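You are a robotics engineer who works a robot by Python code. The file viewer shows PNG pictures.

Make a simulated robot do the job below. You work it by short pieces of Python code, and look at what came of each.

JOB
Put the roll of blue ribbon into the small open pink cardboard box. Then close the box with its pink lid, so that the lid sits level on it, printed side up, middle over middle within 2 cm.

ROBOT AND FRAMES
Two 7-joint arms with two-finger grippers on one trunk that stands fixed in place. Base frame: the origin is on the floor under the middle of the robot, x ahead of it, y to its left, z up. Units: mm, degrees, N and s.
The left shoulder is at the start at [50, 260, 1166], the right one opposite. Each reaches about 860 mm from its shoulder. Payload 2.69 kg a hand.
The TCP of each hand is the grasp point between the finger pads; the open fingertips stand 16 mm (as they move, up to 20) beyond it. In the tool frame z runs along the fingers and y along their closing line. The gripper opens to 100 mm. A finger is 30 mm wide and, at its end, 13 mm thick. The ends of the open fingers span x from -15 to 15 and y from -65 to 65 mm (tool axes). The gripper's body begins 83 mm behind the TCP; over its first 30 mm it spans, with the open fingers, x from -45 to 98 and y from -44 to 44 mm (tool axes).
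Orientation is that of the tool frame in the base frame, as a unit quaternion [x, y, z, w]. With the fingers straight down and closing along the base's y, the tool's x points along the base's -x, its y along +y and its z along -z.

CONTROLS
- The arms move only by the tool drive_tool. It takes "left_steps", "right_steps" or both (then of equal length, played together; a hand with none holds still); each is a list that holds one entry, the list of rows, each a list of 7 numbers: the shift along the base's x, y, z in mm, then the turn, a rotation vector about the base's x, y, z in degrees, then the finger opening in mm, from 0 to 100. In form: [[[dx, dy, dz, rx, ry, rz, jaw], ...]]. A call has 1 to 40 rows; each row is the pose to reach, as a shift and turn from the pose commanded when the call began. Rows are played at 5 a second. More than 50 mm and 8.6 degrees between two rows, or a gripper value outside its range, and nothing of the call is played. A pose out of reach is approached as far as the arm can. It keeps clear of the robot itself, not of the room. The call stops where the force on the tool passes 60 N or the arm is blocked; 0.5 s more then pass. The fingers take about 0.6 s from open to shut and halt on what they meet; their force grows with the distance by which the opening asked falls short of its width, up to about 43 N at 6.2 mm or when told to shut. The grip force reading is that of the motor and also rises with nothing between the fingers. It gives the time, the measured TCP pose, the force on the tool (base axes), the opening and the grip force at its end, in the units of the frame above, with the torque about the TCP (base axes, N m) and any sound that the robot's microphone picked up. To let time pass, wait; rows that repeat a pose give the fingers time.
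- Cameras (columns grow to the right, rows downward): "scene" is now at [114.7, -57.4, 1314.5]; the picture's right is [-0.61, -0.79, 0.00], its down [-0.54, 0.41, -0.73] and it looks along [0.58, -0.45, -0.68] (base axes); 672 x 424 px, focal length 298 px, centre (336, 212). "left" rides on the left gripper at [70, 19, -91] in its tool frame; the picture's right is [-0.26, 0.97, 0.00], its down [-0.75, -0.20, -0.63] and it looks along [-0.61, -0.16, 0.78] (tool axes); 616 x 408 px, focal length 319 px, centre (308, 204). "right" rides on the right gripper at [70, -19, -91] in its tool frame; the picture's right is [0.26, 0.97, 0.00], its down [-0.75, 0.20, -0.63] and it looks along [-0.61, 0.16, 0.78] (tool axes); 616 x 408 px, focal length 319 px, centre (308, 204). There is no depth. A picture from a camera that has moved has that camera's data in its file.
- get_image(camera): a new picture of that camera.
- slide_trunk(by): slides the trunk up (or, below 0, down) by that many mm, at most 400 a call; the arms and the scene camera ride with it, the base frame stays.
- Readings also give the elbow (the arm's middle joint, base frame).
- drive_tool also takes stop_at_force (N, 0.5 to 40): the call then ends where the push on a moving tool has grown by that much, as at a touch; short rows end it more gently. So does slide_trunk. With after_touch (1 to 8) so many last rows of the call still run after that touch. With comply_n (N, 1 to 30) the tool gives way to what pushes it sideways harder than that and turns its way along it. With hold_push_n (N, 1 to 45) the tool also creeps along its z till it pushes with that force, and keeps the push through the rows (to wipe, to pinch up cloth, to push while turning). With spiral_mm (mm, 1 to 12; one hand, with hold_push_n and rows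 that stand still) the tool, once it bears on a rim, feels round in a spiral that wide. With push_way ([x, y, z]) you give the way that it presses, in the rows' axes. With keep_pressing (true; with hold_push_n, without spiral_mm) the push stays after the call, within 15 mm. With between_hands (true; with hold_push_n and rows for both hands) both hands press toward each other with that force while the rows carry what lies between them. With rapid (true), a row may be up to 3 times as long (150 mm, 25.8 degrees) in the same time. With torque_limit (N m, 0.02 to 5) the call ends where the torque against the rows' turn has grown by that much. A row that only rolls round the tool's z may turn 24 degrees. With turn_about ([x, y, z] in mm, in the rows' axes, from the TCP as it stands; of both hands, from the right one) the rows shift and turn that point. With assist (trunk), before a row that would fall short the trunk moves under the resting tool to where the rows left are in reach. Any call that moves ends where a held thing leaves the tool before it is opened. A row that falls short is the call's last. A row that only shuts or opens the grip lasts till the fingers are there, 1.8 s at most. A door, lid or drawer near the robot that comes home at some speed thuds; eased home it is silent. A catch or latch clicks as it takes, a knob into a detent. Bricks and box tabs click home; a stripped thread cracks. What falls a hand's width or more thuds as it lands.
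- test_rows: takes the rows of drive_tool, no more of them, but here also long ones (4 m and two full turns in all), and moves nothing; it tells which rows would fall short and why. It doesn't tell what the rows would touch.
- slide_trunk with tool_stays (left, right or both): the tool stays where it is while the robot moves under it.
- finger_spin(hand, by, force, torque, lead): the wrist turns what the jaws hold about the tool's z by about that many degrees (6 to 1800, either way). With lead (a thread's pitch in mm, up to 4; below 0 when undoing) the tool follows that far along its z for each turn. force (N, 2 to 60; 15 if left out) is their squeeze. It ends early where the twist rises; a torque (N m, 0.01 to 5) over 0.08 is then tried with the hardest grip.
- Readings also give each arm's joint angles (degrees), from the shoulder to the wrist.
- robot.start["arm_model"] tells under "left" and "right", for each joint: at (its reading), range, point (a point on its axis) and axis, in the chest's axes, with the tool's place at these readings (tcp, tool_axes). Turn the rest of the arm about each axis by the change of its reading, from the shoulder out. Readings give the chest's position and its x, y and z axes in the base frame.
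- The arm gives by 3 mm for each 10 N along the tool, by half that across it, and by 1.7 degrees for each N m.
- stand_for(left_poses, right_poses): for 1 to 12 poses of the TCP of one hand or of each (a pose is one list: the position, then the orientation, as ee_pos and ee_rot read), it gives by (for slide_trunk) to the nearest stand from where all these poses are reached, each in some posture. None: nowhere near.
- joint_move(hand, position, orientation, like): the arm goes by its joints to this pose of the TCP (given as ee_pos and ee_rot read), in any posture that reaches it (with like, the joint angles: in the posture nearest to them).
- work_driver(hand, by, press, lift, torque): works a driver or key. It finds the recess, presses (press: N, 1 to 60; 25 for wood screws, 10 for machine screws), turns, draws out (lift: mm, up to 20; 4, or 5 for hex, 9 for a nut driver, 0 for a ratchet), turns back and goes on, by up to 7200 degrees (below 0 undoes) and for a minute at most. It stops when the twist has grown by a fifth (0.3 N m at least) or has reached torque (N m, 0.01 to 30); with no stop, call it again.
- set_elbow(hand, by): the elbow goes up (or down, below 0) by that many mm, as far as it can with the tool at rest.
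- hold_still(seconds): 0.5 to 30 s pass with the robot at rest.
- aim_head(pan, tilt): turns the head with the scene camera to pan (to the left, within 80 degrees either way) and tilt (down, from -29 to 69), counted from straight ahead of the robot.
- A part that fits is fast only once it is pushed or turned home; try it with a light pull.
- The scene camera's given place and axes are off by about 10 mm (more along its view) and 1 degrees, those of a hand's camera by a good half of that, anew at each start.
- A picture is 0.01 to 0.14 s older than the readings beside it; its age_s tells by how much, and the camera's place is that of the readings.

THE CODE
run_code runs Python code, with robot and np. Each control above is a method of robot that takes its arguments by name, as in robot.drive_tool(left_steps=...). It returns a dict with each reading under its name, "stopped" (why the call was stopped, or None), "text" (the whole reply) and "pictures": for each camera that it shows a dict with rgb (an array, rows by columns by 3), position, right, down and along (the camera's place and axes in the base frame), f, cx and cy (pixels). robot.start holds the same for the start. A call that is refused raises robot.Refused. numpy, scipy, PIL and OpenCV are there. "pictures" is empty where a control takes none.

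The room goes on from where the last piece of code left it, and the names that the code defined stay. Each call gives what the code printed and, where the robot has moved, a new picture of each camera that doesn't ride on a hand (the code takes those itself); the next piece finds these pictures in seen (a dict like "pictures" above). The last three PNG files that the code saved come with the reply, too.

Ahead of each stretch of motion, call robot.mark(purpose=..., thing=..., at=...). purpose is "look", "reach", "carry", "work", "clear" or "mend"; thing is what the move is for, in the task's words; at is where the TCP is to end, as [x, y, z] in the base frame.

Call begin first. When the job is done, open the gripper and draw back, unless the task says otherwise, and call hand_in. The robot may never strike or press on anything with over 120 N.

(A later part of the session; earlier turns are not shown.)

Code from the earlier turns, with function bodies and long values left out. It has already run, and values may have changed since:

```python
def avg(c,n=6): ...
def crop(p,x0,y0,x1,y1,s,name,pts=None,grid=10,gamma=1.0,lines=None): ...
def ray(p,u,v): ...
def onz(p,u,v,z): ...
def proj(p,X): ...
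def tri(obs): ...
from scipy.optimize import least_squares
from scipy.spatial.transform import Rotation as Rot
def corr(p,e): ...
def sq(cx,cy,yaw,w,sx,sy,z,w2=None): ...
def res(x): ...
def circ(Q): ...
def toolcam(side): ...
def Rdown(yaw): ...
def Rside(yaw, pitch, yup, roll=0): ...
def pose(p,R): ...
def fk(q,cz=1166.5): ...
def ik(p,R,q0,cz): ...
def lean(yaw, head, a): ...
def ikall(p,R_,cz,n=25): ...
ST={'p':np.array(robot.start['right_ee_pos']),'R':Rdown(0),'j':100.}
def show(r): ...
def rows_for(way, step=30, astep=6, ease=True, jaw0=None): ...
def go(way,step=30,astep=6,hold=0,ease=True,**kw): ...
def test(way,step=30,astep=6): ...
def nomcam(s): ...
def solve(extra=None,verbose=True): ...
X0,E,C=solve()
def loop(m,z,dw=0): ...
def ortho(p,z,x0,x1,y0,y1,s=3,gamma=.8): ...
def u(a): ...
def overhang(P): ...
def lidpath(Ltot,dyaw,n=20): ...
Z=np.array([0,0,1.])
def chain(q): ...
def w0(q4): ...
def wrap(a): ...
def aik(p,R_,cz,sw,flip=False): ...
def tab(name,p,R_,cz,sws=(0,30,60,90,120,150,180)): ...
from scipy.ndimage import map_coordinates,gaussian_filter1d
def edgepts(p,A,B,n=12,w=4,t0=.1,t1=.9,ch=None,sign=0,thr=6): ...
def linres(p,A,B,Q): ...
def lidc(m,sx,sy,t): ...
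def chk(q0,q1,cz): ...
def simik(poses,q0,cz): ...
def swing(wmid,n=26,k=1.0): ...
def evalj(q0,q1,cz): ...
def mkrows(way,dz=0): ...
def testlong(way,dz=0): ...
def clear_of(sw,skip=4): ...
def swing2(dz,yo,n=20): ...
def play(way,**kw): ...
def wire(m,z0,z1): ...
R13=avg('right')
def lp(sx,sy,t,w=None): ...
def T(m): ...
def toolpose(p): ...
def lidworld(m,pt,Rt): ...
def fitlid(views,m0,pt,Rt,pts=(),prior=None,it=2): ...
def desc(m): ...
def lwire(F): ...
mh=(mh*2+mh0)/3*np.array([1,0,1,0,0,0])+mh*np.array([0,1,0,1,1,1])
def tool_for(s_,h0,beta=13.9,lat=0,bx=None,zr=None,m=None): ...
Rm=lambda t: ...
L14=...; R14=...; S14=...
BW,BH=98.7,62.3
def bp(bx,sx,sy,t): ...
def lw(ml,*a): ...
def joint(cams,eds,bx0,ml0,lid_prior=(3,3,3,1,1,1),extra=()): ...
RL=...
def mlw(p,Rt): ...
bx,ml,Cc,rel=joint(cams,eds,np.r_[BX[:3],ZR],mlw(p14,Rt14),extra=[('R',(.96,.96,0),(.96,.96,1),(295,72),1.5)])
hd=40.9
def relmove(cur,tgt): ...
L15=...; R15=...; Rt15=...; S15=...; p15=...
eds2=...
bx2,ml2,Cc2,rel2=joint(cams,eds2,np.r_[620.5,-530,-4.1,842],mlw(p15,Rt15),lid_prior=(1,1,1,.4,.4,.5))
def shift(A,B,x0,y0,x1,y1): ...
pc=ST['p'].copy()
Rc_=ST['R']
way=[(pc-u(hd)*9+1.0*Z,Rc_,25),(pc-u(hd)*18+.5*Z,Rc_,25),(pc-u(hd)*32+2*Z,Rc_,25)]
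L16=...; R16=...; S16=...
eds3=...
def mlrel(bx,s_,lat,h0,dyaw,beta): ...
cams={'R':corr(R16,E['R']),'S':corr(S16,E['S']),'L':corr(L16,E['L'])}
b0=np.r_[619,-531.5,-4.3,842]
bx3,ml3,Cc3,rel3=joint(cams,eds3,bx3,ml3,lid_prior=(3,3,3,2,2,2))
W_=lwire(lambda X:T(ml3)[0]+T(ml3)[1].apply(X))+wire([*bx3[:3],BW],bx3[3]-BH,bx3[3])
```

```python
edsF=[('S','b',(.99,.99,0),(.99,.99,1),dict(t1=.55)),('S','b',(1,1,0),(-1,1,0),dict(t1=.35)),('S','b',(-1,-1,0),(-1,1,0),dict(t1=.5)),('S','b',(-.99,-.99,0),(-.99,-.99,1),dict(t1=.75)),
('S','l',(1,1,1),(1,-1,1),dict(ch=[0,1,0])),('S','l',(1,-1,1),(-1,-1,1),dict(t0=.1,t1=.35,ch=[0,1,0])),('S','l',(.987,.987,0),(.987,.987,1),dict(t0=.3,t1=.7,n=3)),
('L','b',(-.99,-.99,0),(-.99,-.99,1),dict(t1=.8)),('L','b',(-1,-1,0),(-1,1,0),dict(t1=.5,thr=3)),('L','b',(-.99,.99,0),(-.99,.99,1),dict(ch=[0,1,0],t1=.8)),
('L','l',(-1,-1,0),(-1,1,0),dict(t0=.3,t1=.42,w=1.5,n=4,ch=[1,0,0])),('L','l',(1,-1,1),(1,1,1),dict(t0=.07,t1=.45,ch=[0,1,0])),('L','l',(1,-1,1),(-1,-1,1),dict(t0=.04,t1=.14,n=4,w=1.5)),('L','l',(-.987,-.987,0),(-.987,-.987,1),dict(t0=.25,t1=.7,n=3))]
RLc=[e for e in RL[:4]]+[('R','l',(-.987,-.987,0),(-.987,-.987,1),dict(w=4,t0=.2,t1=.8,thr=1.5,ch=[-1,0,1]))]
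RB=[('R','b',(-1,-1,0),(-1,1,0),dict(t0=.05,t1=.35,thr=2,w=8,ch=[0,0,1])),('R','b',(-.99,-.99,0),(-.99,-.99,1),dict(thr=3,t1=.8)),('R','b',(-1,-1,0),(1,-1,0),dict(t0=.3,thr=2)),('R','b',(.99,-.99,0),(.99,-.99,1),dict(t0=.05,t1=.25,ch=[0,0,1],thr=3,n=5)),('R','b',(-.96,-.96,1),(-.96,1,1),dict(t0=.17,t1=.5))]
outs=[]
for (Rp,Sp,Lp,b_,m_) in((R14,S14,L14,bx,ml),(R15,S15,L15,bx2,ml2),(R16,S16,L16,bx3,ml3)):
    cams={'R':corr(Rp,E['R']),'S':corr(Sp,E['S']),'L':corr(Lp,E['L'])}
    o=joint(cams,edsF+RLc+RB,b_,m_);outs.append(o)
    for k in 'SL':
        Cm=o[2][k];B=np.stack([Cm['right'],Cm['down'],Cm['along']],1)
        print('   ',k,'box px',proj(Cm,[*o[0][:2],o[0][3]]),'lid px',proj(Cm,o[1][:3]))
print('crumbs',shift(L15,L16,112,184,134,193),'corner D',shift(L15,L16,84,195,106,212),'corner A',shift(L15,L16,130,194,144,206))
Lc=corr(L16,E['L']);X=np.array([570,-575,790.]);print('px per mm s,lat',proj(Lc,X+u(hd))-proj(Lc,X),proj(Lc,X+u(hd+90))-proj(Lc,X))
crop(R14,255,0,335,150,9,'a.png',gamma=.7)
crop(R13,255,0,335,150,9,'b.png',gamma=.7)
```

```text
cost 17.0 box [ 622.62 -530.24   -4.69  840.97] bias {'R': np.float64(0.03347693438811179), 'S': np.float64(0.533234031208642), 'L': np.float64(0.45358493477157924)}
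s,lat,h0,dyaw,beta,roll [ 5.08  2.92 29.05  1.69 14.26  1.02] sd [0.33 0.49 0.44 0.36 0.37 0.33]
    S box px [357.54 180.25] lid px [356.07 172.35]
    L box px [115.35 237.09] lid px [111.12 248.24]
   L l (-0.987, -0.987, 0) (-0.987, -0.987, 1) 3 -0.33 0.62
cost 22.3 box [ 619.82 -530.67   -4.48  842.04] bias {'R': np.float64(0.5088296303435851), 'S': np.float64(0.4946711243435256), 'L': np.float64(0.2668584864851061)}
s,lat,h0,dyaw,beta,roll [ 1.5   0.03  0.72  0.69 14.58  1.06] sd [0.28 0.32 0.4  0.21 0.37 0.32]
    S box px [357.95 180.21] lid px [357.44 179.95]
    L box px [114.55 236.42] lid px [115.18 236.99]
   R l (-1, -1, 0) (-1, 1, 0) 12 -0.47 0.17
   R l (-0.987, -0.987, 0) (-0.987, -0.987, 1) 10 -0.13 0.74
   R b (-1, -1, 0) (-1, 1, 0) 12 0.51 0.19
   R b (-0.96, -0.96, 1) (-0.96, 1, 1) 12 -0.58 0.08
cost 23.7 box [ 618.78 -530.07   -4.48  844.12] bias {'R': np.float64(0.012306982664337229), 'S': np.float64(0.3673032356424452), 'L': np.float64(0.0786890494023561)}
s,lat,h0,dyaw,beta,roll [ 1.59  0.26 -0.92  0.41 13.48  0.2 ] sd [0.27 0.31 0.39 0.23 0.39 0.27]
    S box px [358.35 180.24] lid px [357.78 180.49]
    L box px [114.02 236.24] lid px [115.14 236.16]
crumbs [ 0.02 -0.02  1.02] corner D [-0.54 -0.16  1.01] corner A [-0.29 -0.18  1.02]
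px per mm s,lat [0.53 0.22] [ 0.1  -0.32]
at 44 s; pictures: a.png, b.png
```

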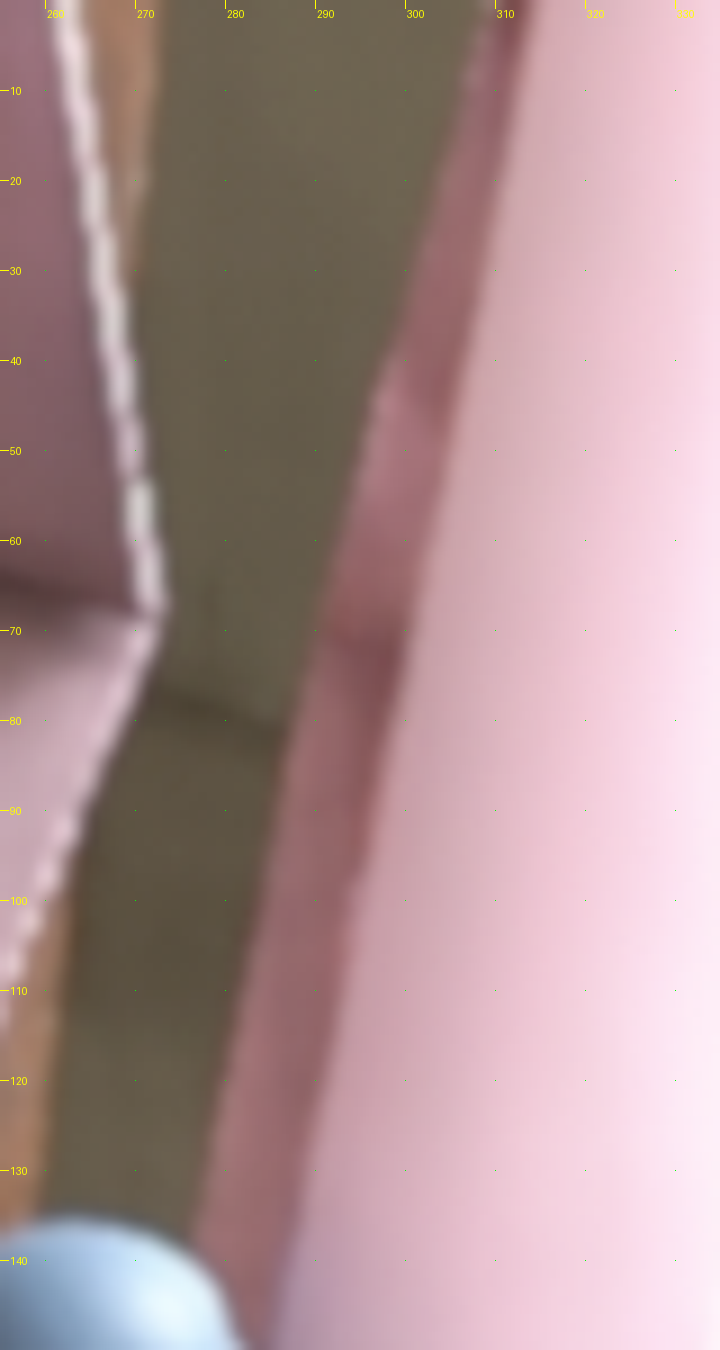

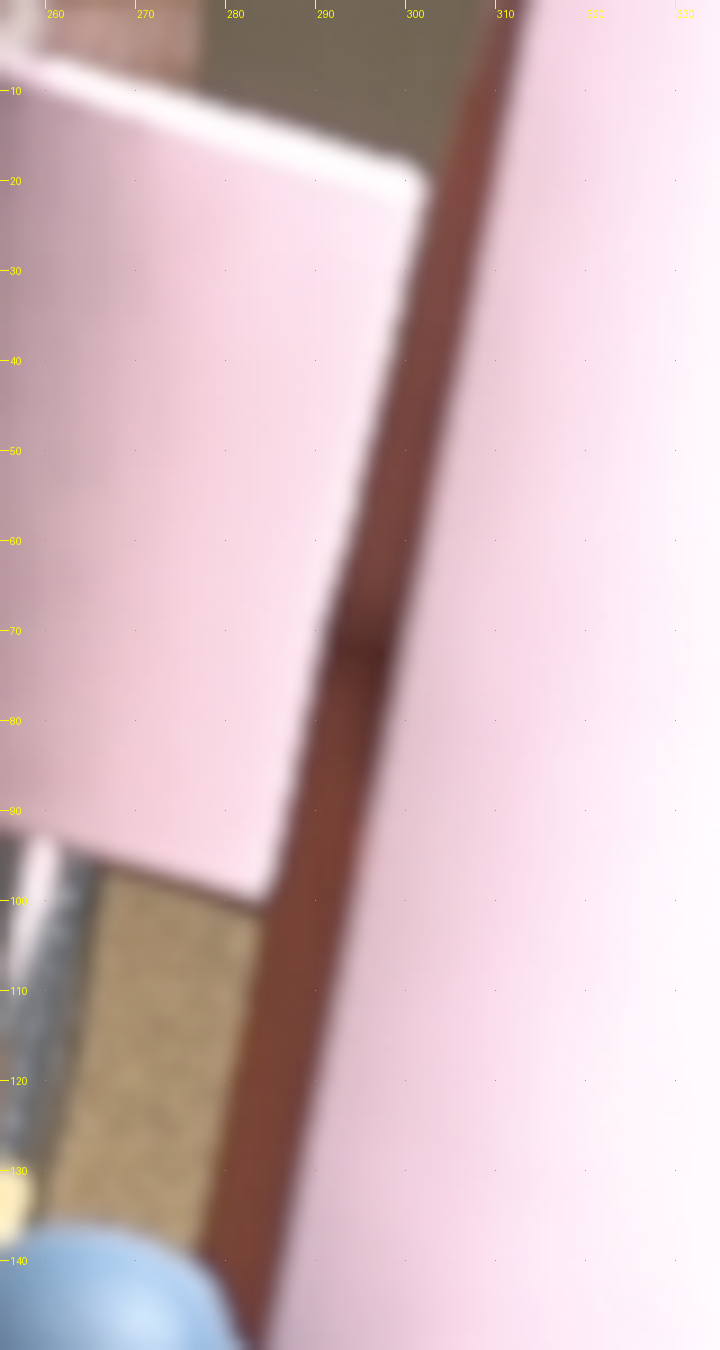

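```python
cl=pc+Rc_.apply(T(mh)[0]);BC=cl-u(hd)*2.3-1.1*Z;print(BC)
Rp=Rside(hd,30,1)
def tipat(x,z): return BC+u(hd)*x+Z*z-Rp.apply([0,-19.8,11.8])
rv=(Rp*ST['R'].inv()).as_rotvec();Rm=lambda t:Rot.from_rotvec(rv*t)*ST['R']
w1=[(ST['p']+30*Z+u(hd)*3,Rm(.4),25),(tipat(-68,56),Rm(.75),25),(tipat(-36,50),Rp,25),(tipat(-28,40),Rp,25)]
w2=[(tipat(-31.5,34.5),Rp,25),(tipat(-40.5,27.3),Rp,25),(tipat(-45.5,24.3),Rp,25)]
print(ST['p'],[w[0] for w in w1+w2])
if test(w1+w2+[(tipat(-20,8),Rp,25)],step=12):
    robot.mark(purpose='reach',thing='pink lid',at=list(map(float,w1[-1][0])))
    r=go(w1,step=14)
    robot.mark(purpose='work',thing='pink lid',at=list(map(float,w2[-1][0])))
    r=go(w2,step=2.5,stop_at_force=10)
    R17=avg('right');S17=avg('scene');L17=avg('left')
    crop(R17,0,0,450,300,3,'a.png',grid=20);crop(S17,320,135,430,225,11,'b.png',gamma=1.5);crop(L17,20,180,170,290,8,'c.png',gamma=1.5)
```

```text
[ 618.9  -532.99  842.3 ]
[ 540.82 -600.12  873.57] [array([ 543.09, -598.16,  903.57]), array([ 567.26, -577.72,  921.35]), array([ 591.45, -556.77,  915.35]), array([ 597.5 , -551.53,  905.35]), array([ 594.85, -553.82,  899.85]), array([ 588.05, -559.71,  892.65]), array([ 584.27, -562.99,  889.65])]
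every row is in reach
{'stopped': None, 'time_s': 45.8, 'right_ee_pos': [597.8, -551.4, 904.0], 'right_ee_rot': [0.359, 0.787, 0.456, 0.207], 'right_wrist_force': [-0.6, -0.6, 0.5], 'right_torque': [0.01, 0.01, 0.01], 'right_finger_gap': 24.7, 'right_finger_force': 0.1, 'right_joint angles': [84.0, 61.5, -129.1, 46.4, -163.8, -54.6, -20.7], 'right_elbow': [217.2, -541.1, 1169.3], 'chest position': [0.4, 0.3, 1201.0]} []
{'stopped': None, 'time_s': 48.4, 'right_ee_pos': [586.5, -561.8, 892.2], 'right_ee_rot': [0.358, 0.787, 0.458, 0.208], 'right_wrist_force': [1.5, 1.4, 4.9], 'right_torque': [0.02, -0.03, -0.04], 'right_finger_gap': 24.2, 'right_finger_force': 0.1, 'right_joint angles': [80.7, 61.7, -128.0, 44.1, -161.9, -56.7, -23.0], 'right_elbow': [217.1, -543.1, 1159.6], 'chest position': [0.0, 0.9, 1201.1]} []
at 48 s; pictures: scene, a.png, b.png, c.png
```

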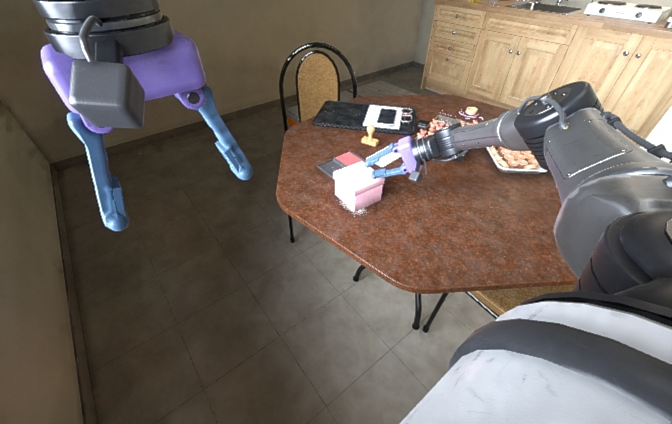

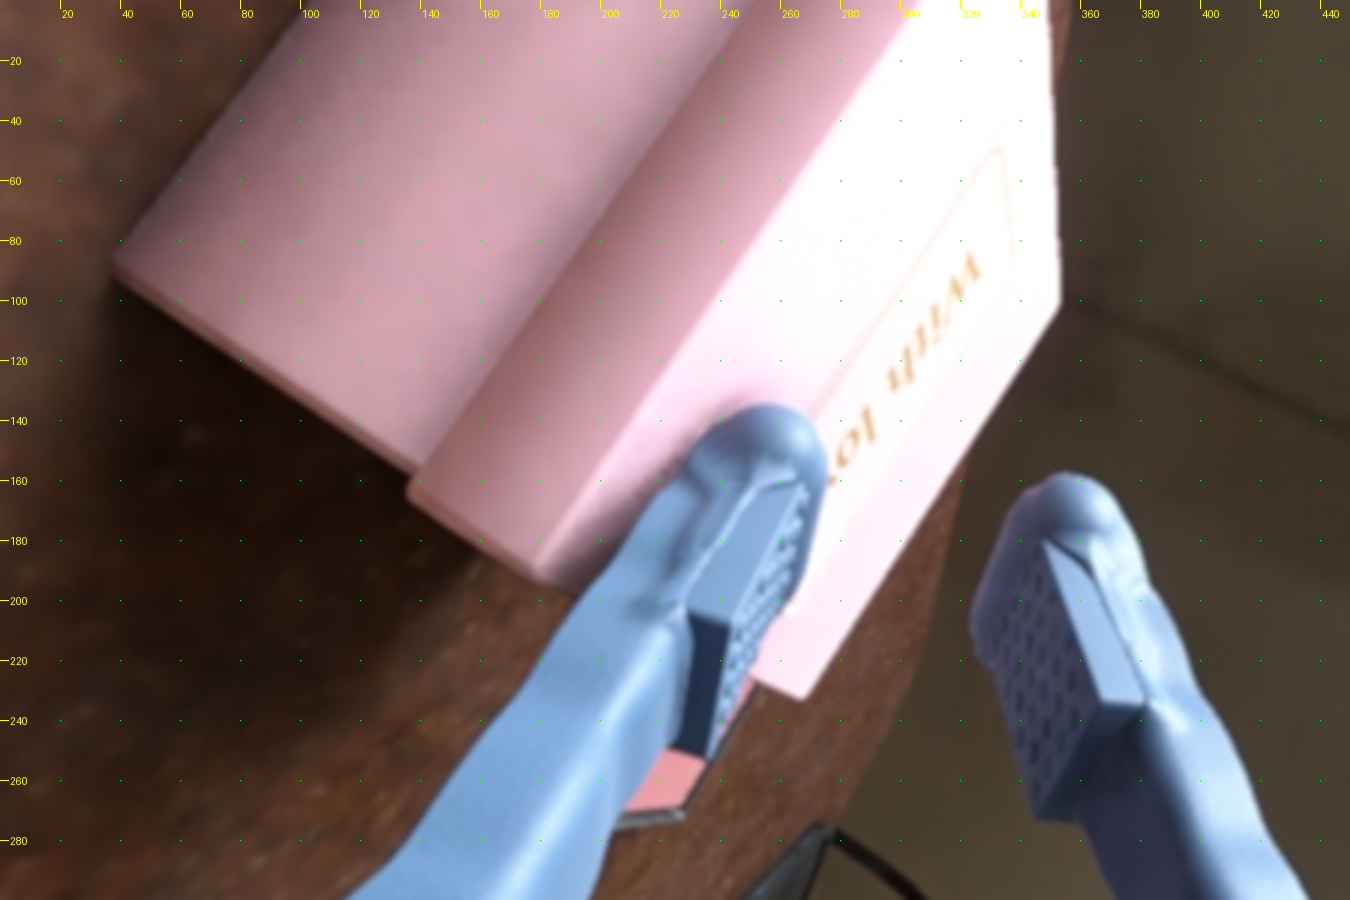

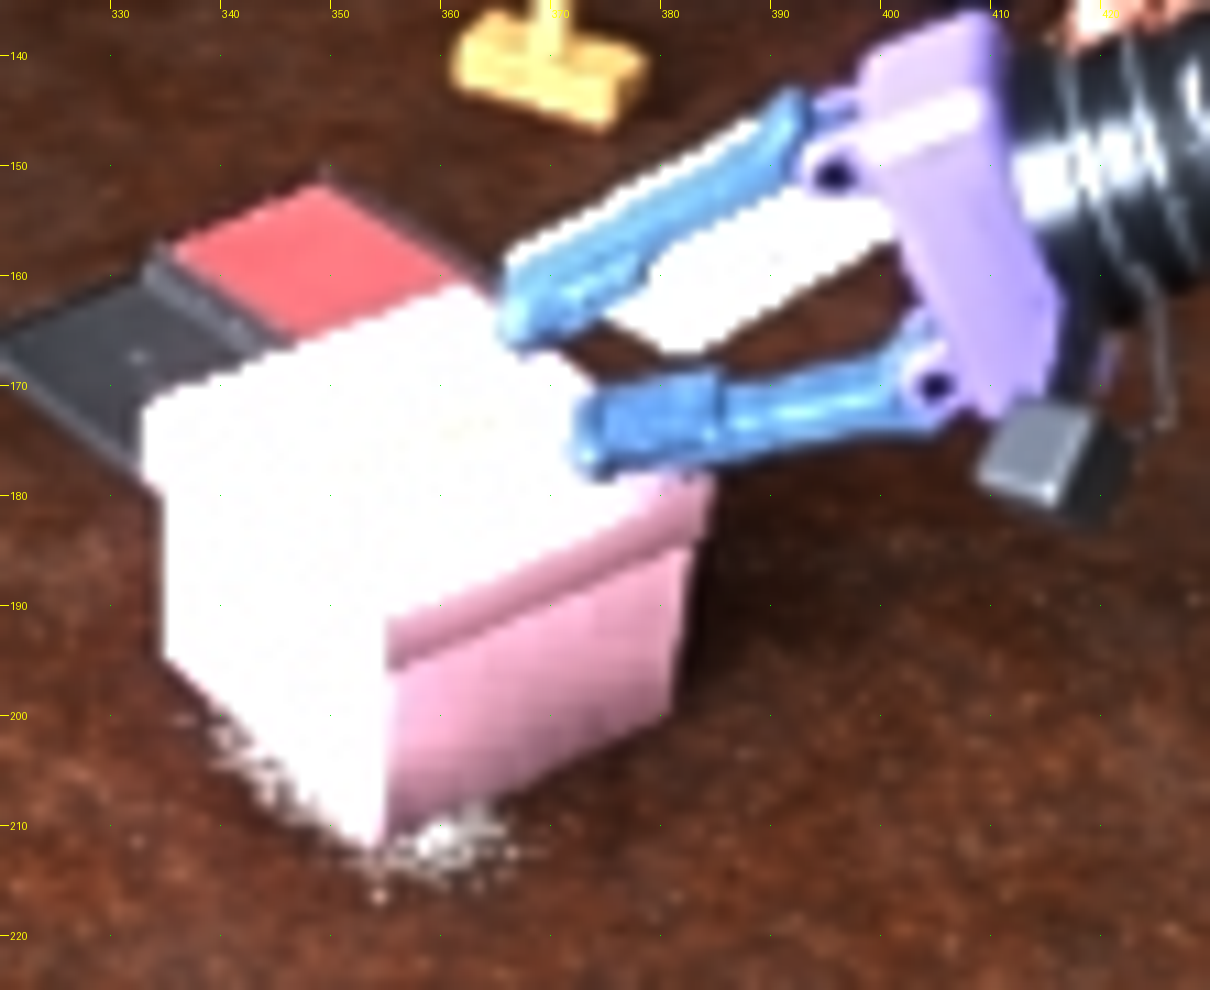

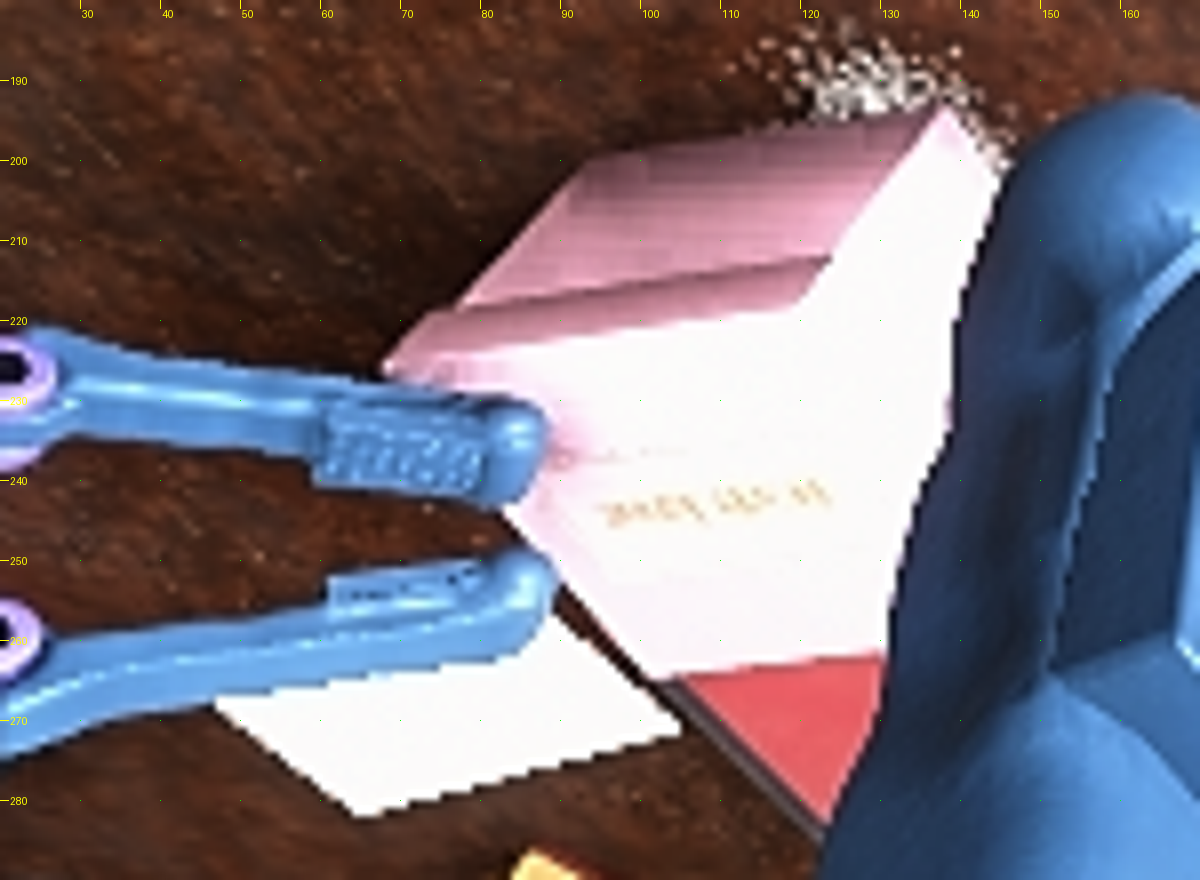

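```python
eds4=[('R','l',(-1,-1,0),(-1,1,0),dict(t0=.05,t1=.6,thr=2)),('R','l',(1,-1,1),(1,1,1),{}),('R','l',(1,1,1),(-1,1,1),dict(t1=.55)),('R','l',(1,-1,1),(-1,-1,1),dict(t0=.06,t1=.22,n=5)),('R','l',(-1,-1,0),(1,-1,0),dict(t0=.08,t1=.4,thr=2)),('R','l',(-.985,-1,.96),(-.985,1,.96),dict(t0=.25,t1=.6,thr=2)),
('R','b',(-1,-1,0),(-1,1,0),dict(t0=.05,t1=.35,thr=2,w=7,ch=[0,0,1])),('R','b',(-.99,-.99,0),(-.99,-.99,1),dict(thr=2,t0=.4,t1=.9,w=3,ch=[-.6,0,1])),('R','b',(-1,-1,0),(1,-1,0),dict(t0=.2,t1=.7,thr=2,ch=[1,0,-.8])),
('S','b',(.99,.99,0),(.99,.99,1),dict(t1=.7)),('S','b',(1,1,0),(-1,1,0),dict(t1=.35)),('S','b',(-1,-1,0),(-1,1,0),dict(t1=.5)),('S','b',(-.99,-.99,0),(-.99,-.99,1),dict(t1=.75)),
('S','l',(1,1,1),(1,-1,1),dict(ch=[0,1,0])),('S','l',(.987,.987,0),(.987,.987,1),dict(t0=.3,t1=.7,n=3)),('S','l',(-.987,-.987,0),(-.987,-.987,1),dict(t0=.3,t1=.7,n=3)),('S','l',(-1,-1,0),(-1,1,0),dict(w=1.5)),
('L','b',(-.99,-.99,0),(-.99,-.99,1),dict(t1=.8)),('L','b',(-1,-1,0),(-1,1,0),dict(t1=.5,thr=3)),('L','b',(-.99,.99,0),(-.99,.99,1),dict(ch=[0,1,0],t1=.8)),
('L','l',(-1,-1,0),(-1,1,0),dict(t0=.2,w=1.5)),('L','l',(1,-1,1),(1,1,1),dict(t0=.07,t1=.45,ch=[0,1,0])),('L','l',(1,-1,1),(-1,-1,1),dict(t0=.04,t1=.25,n=4,w=1.5)),('L','l',(-.987,-.987,0),(-.987,-.987,1),dict(t0=.25,t1=.7,n=3)),('L','l',(-.987,.987,0),(-.987,.987,1),dict(t0=.25,t1=.7,n=3,ch=[0,1,0]))]
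cams={'R':corr(R17,E['R']),'S':corr(S17,E['S']),'L':corr(L17,E['L'])}
b0=np.r_[619,-532,-4.3,843]
o=joint(cams,eds4,b0,mlrel(b0,0,0,0,0,0),lid_prior=(3,3,3,2,2,2))
bx4,ml4,Cc4,rel4=joint(cams,eds4,o[0],o[1],lid_prior=(3,3,3,2,2,2))
W_=lwire(lambda X:T(ml4)[0]+T(ml4)[1].apply(X))+wire([*bx4[:3],BW],bx4[3]-BH,bx4[3])
crop(R17,20,0,370,250,4,'a.png',grid=20,lines=[proj(Cc4['R'],w) for w in W_])
crop(S17,325,150,395,220,15,'b.png',gamma=1.2,lines=[proj(Cc4['S'],w) for w in W_])
crop(L17,60,185,150,275,12,'c.png',gamma=1.5,lines=[proj(Cc4['L'],w) for w in W_])
```

```text
R l (-1, -1, 0) (1, -1, 0) 11 0.22 1.23
   R b (-1, -1, 0) (1, -1, 0) 1 0.56 0.0
cost 21.2 box [ 618.36 -531.65   -4.14  844.07] bias {'R': np.float64(0.8322527614673748), 'S': np.float64(0.27309059624502574), 'L': np.float64(0.053226170878556765)}
s,lat,h0,dyaw,beta,roll [ 1.06 -0.66 -1.75  0.47 -0.79  0.22] sd [0.24 0.45 0.6  0.28 0.31 0.24]
   R l (-1, -1, 0) (1, -1, 0) 11 0.05 1.21
   R b (-1, -1, 0) (1, -1, 0) 1 0.5 0.0
cost 18.5 box [ 618.36 -531.54   -4.14  844.4 ] bias {'R': np.float64(0.8845464435097105), 'S': np.float64(0.28572744202955924), 'L': np.float64(0.09310983061969931)}
s,lat,h0,dyaw,beta,roll [ 1.08 -0.47 -1.85  0.34 -0.7   0.16] sd [0.24 0.42 0.47 0.27 0.3  0.23]
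at 48 s; pictures: a.png, b.png, c.png
```

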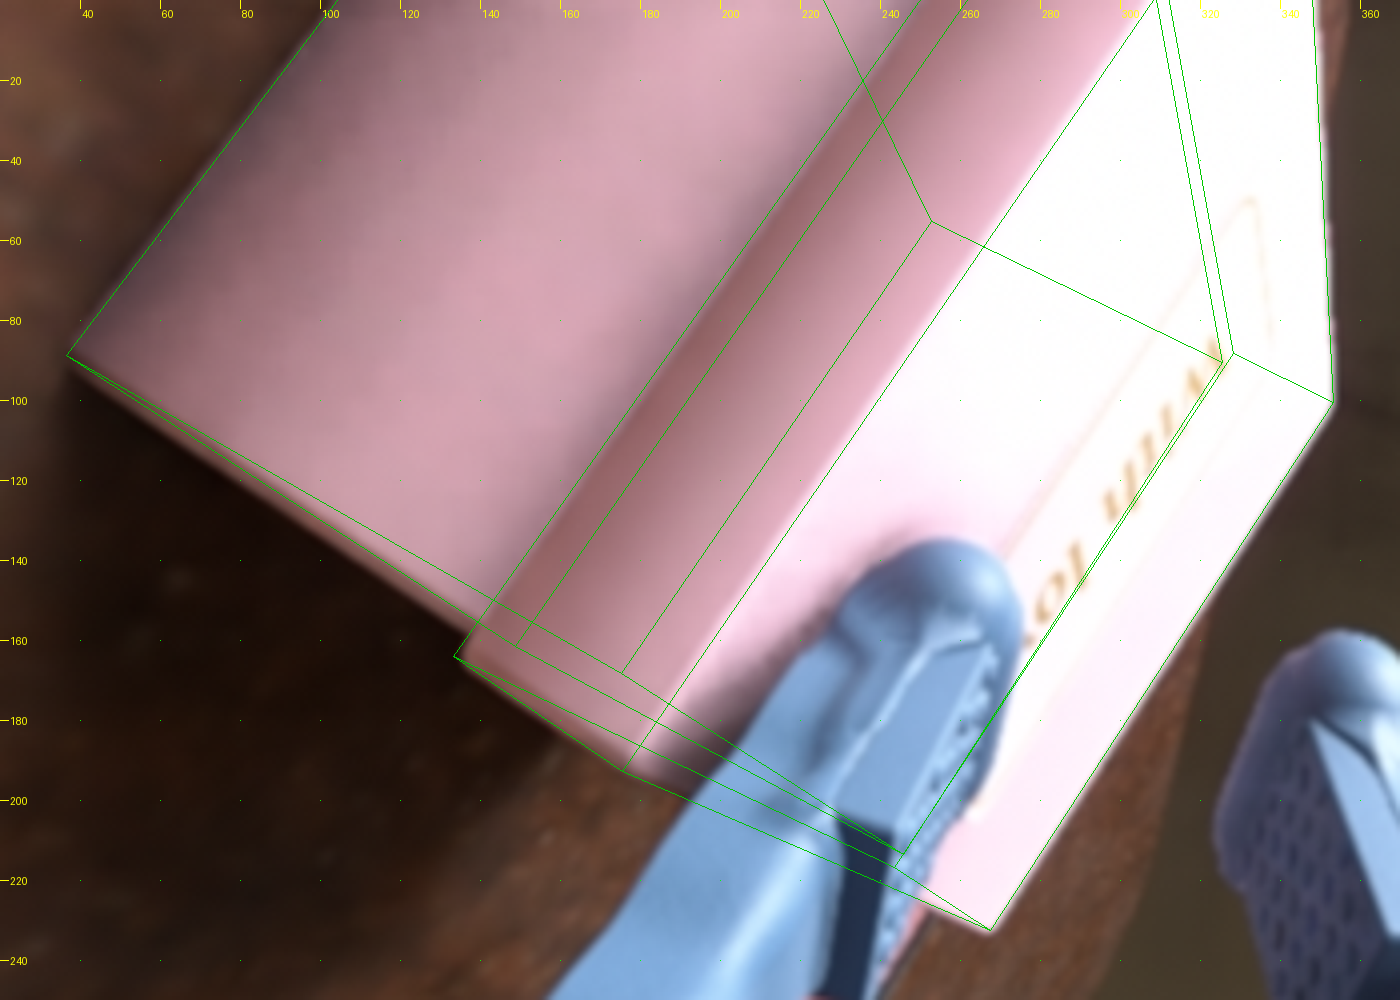

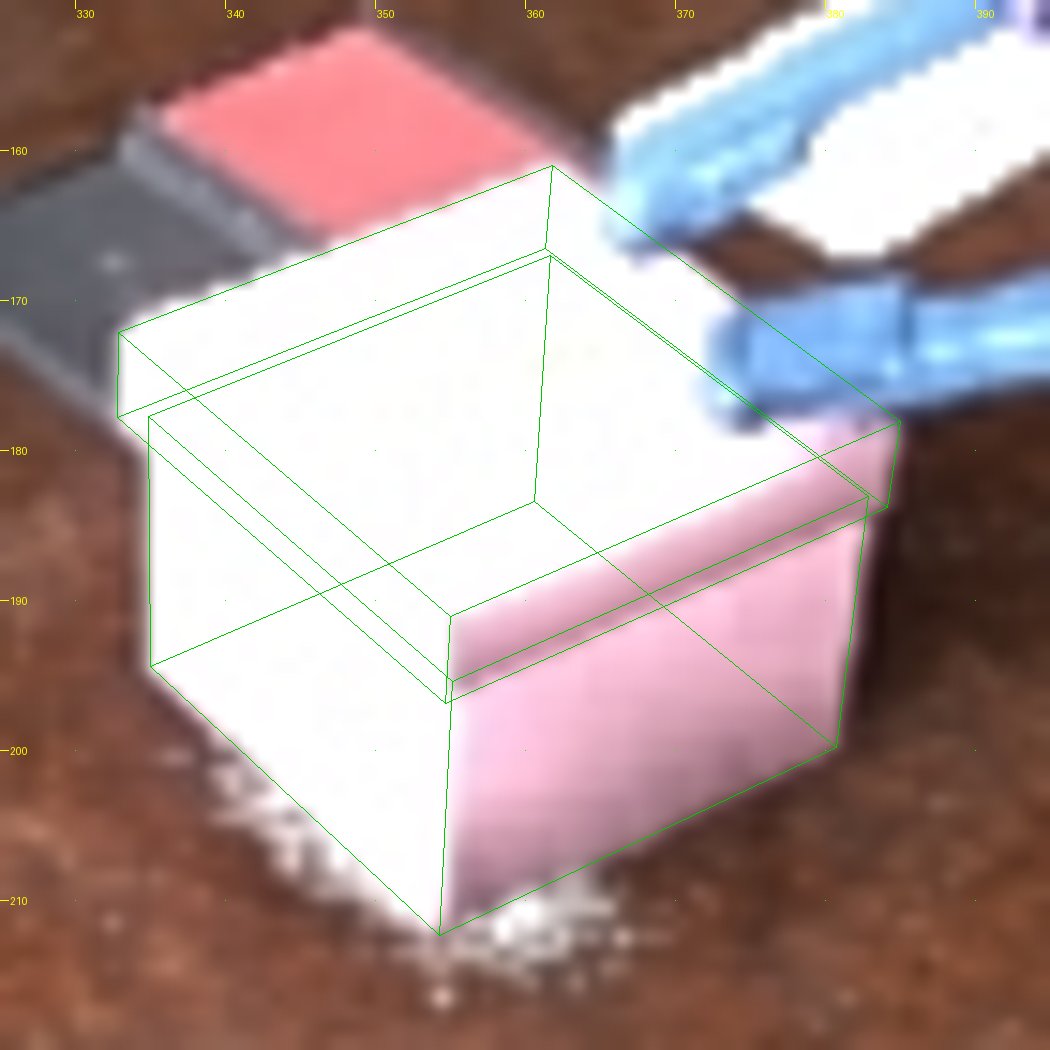

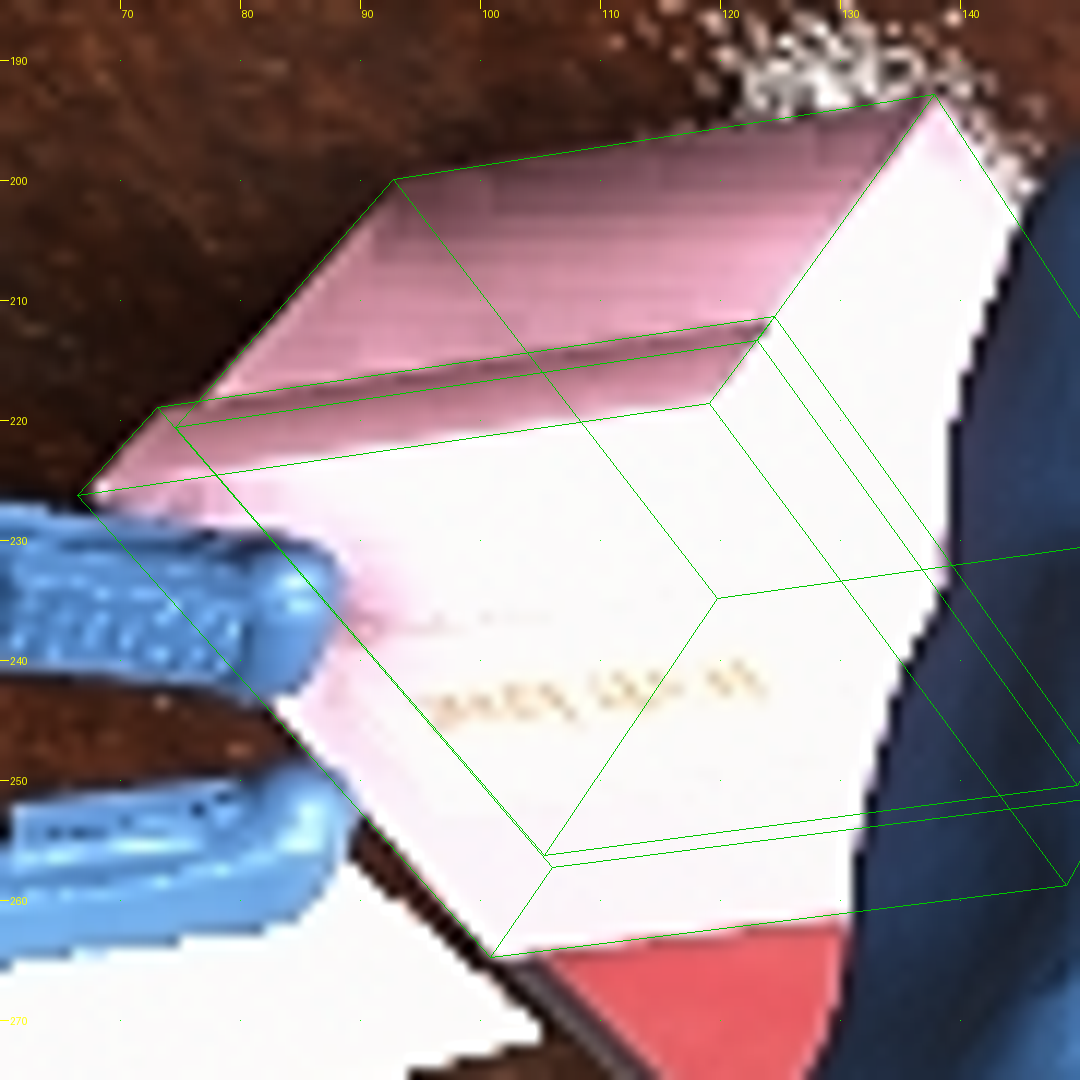

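```python
w=[(tipat(-48.5,24.3)+u(hd+90)*.3,Rp,25)]
robot.mark(purpose='work',thing='pink lid',at=list(map(float,w[-1][0])))
r=go(w,step=.7,hold=2,stop_at_force=10)
R18=avg('right');S18=avg('scene');L18=avg('left')
crop(R18,0,0,450,300,3,'a.png',grid=20);crop(S18,320,135,430,225,11,'b.png',gamma=1.5);crop(L18,20,180,170,290,8,'c.png',gamma=1.5)
print('crumbs',shift(L17,L18,112,184,134,192),'box D',shift(L17,L18,84,195,106,206),'lid',shift(L17,L18,90,252,125,268))
```

```text
{'stopped': None, 'time_s': 50.1, 'right_ee_pos': [584.0, -564.5, 892.3], 'right_ee_rot': [0.357, 0.787, 0.457, 0.209], 'right_wrist_force': [1.7, 1.5, 5.7], 'right_torque': [0.01, -0.08, 0.02], 'right_finger_gap': 24.2, 'right_finger_force': 0.1, 'right_joint angles': [80.8, 62.2, -128.0, 44.6, -162.0, -56.7, -23.3], 'right_elbow': [214.5, -543.4, 1163.2], 'chest position': [-0.1, 0.9, 1201.0]} []
crumbs [-0.01 -0.03  0.99] box D [-1.25 -0.29  0.99] lid [-1.43 -0.63  0.97]
at 50 s; pictures: scene, a.png, b.png, c.png
```

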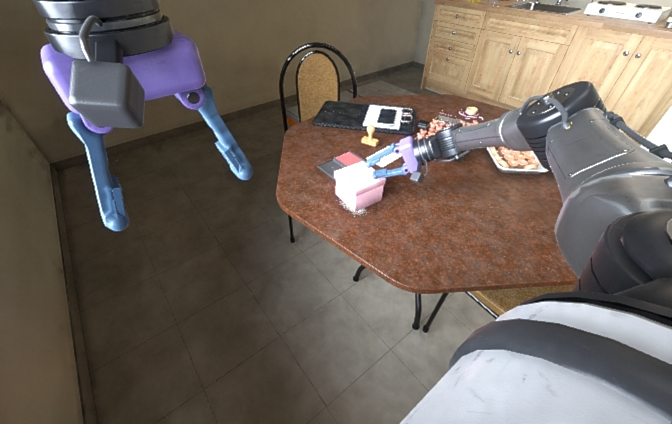

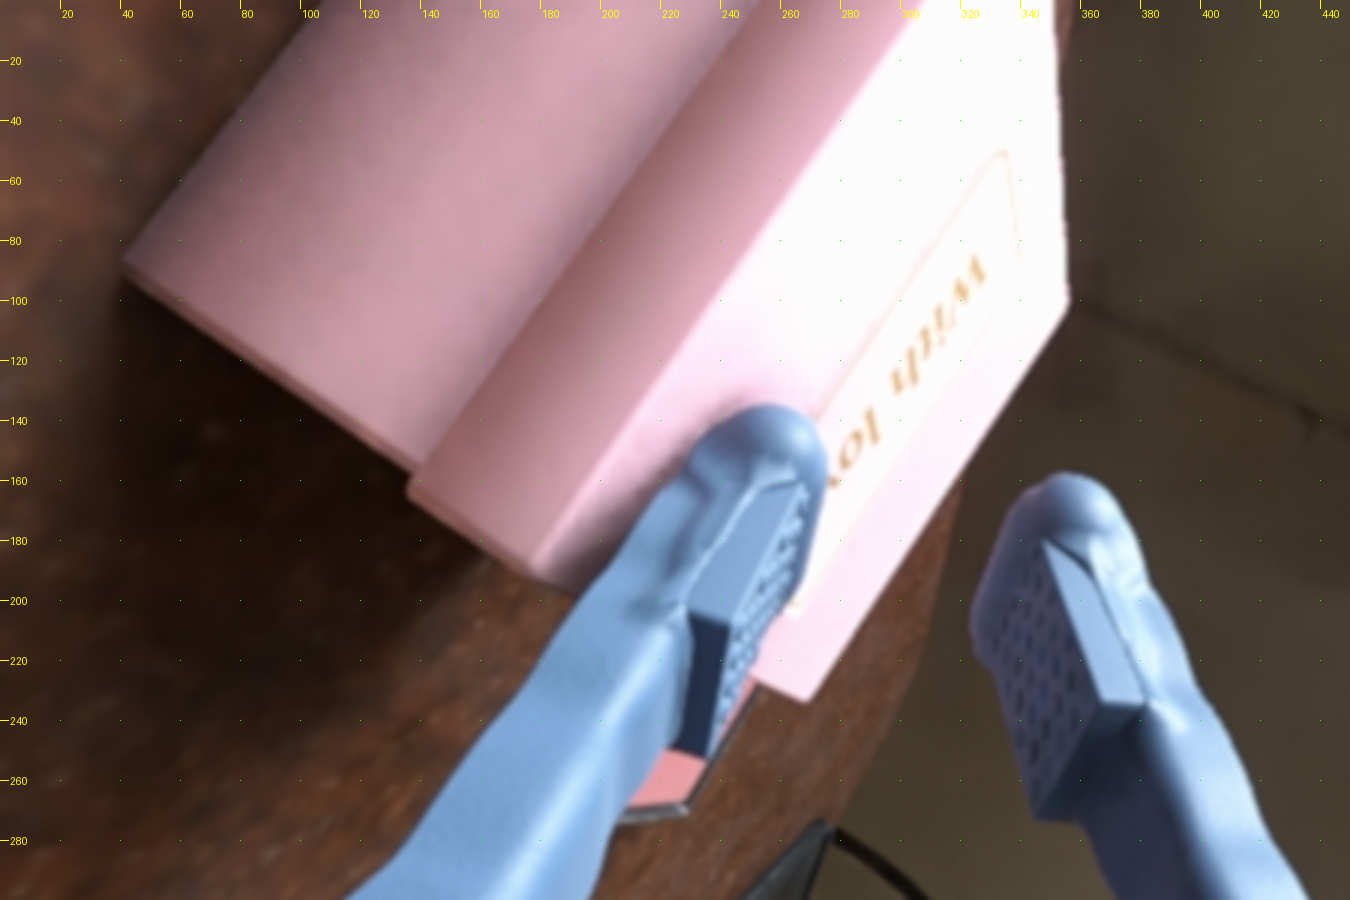

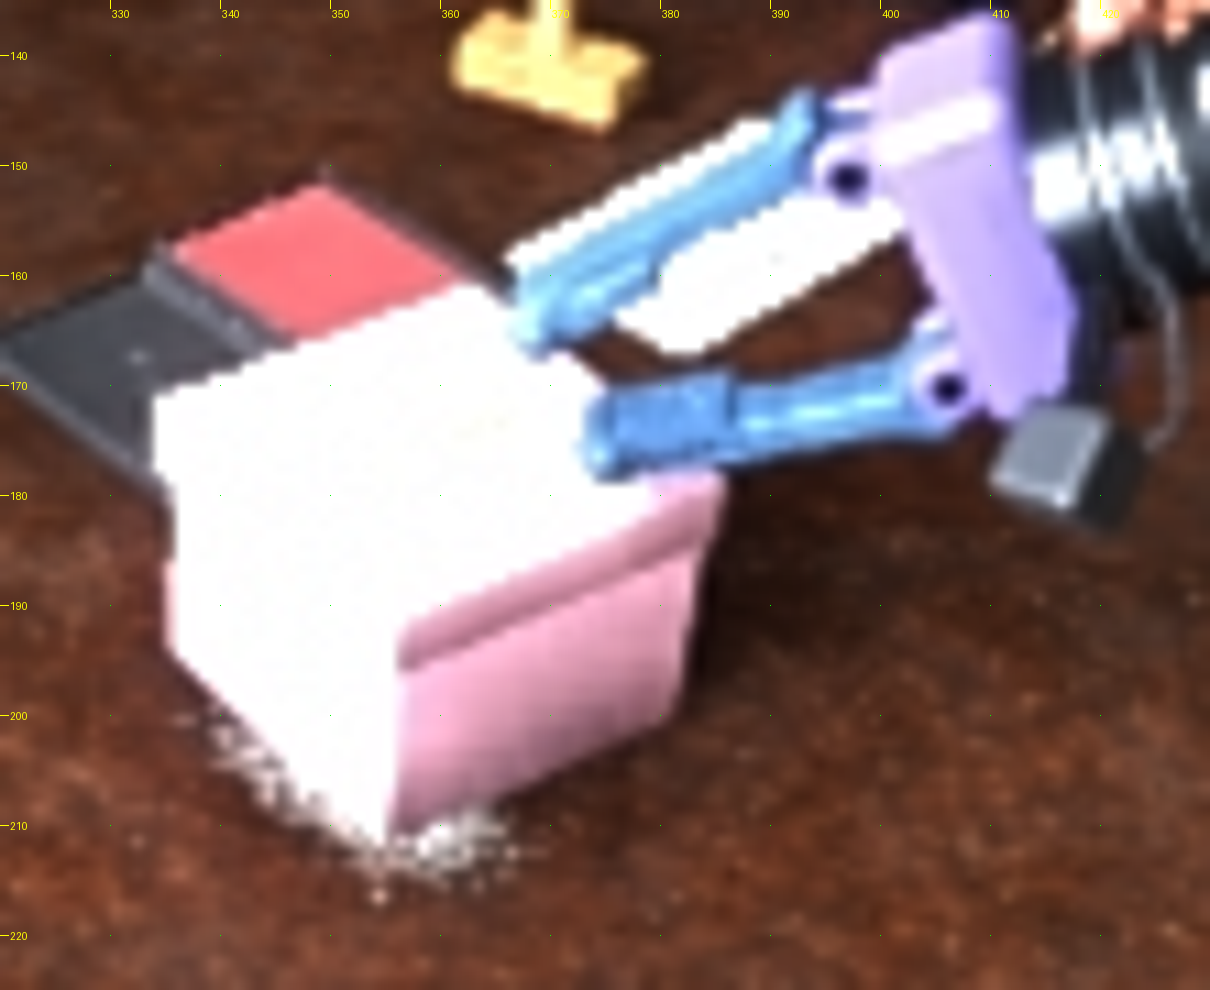

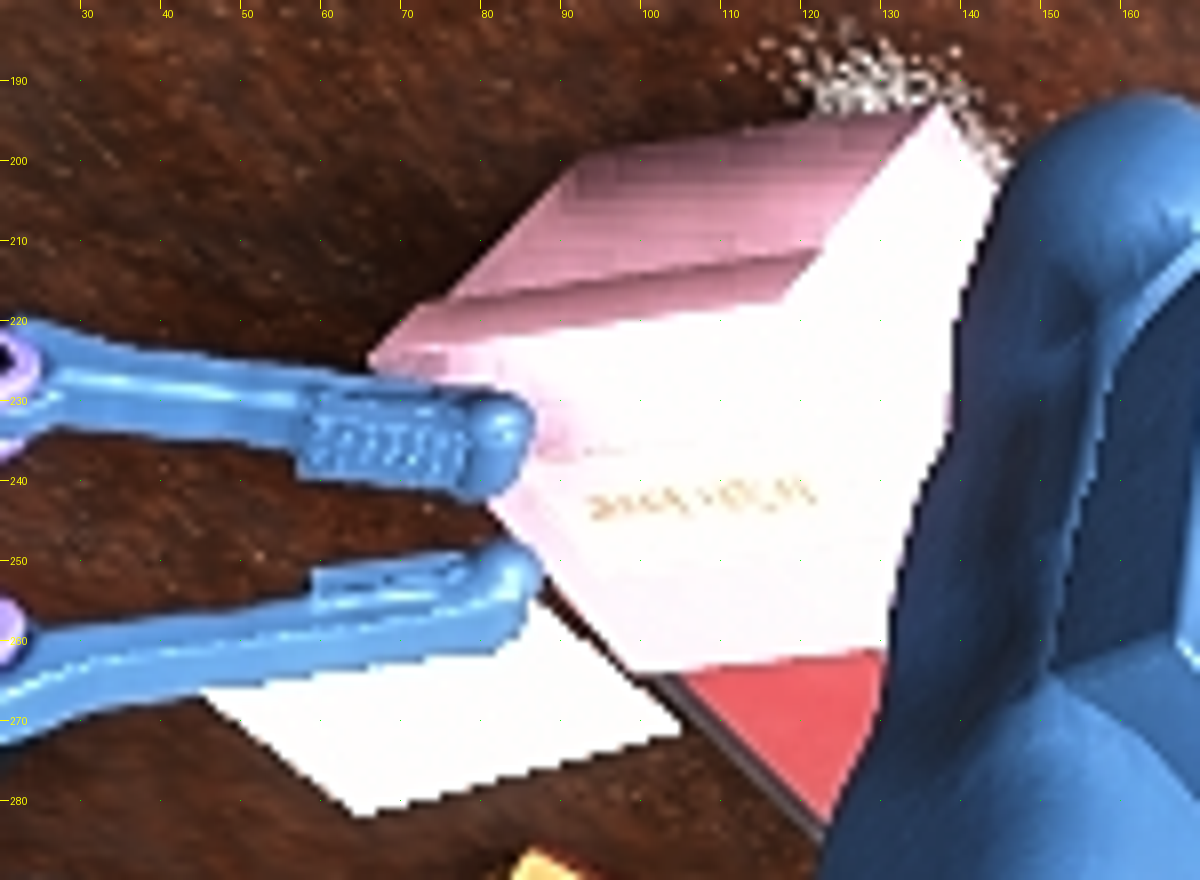

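```python
robot.mark(purpose='work',thing='pink lid',at=list(map(float,tipat(-46,10))))
d=u(hd)*2.8
rows=[[*map(float,d*min(1,(i+1)/2)),0,0,0,25] for i in range(8)]
r=robot.drive_tool(right_steps=[rows],hold_push_n=20,push_way=[0,0,-1]);print(r['text'])
R19=avg('right');S19=avg('scene');L19=avg('left')
crop(R19,0,0,450,300,3,'a.png',grid=20);crop(S19,320,135,430,225,11,'b.png',gamma=1.5);crop(L19,20,180,170,290,8,'c.png',gamma=1.5)
```

```text
time_s: 52.0
left_ee_pos: [368.4, -71.8, 1194.7]
left_ee_rot: [-0.001, 1.0, -0.001, 0.0]
left_wrist_force: [0.6, -0.9, 0.1]
left_mean force: [-0.12, 0.1, -0.06]
left_torque: [0.0, 0.01, 0.0]
left_finger_gap: 100.1
left_finger_force: 0.1
left_joint angles: [109.9, -0.7, -76.9, 86.1, -70.5, 103.4, -88.4]
left_elbow: [358.7, 234.0, 1318.4]
right_ee_pos: [584.7, -564.0, 888.3]
right_ee_rot: [0.357, 0.785, 0.459, 0.211]
right_wrist_force: [-1.1, 0.2, 19.3]
right_mean force: [-1.19, -0.24, 18.65]
right_torque: [0.01, 0.08, 0.05]
right_finger_gap: 22.5
right_finger_force: 0.0
right_joint angles: [79.3, 61.3, -127.4, 42.9, -160.9, -57.3, -23.8]
right_elbow: [217.2, -541.8, 1156.4]
right joints allow a turn about the tool's z of: [200.0, -140.0]
trunk travel left (down, up): [-259.0, 64.0]
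chest position: [-1.5, 1.2, 1201.4]
chest axes: [[1.0, 0.0, 0.002], [0.0, 1.0, -0.0019], [-0.002, 0.0019, 1.0]]
head pan, tilt: [-37.5, 42.7]
at 52 s; pictures: scene, a.png, b.png, c.png
```

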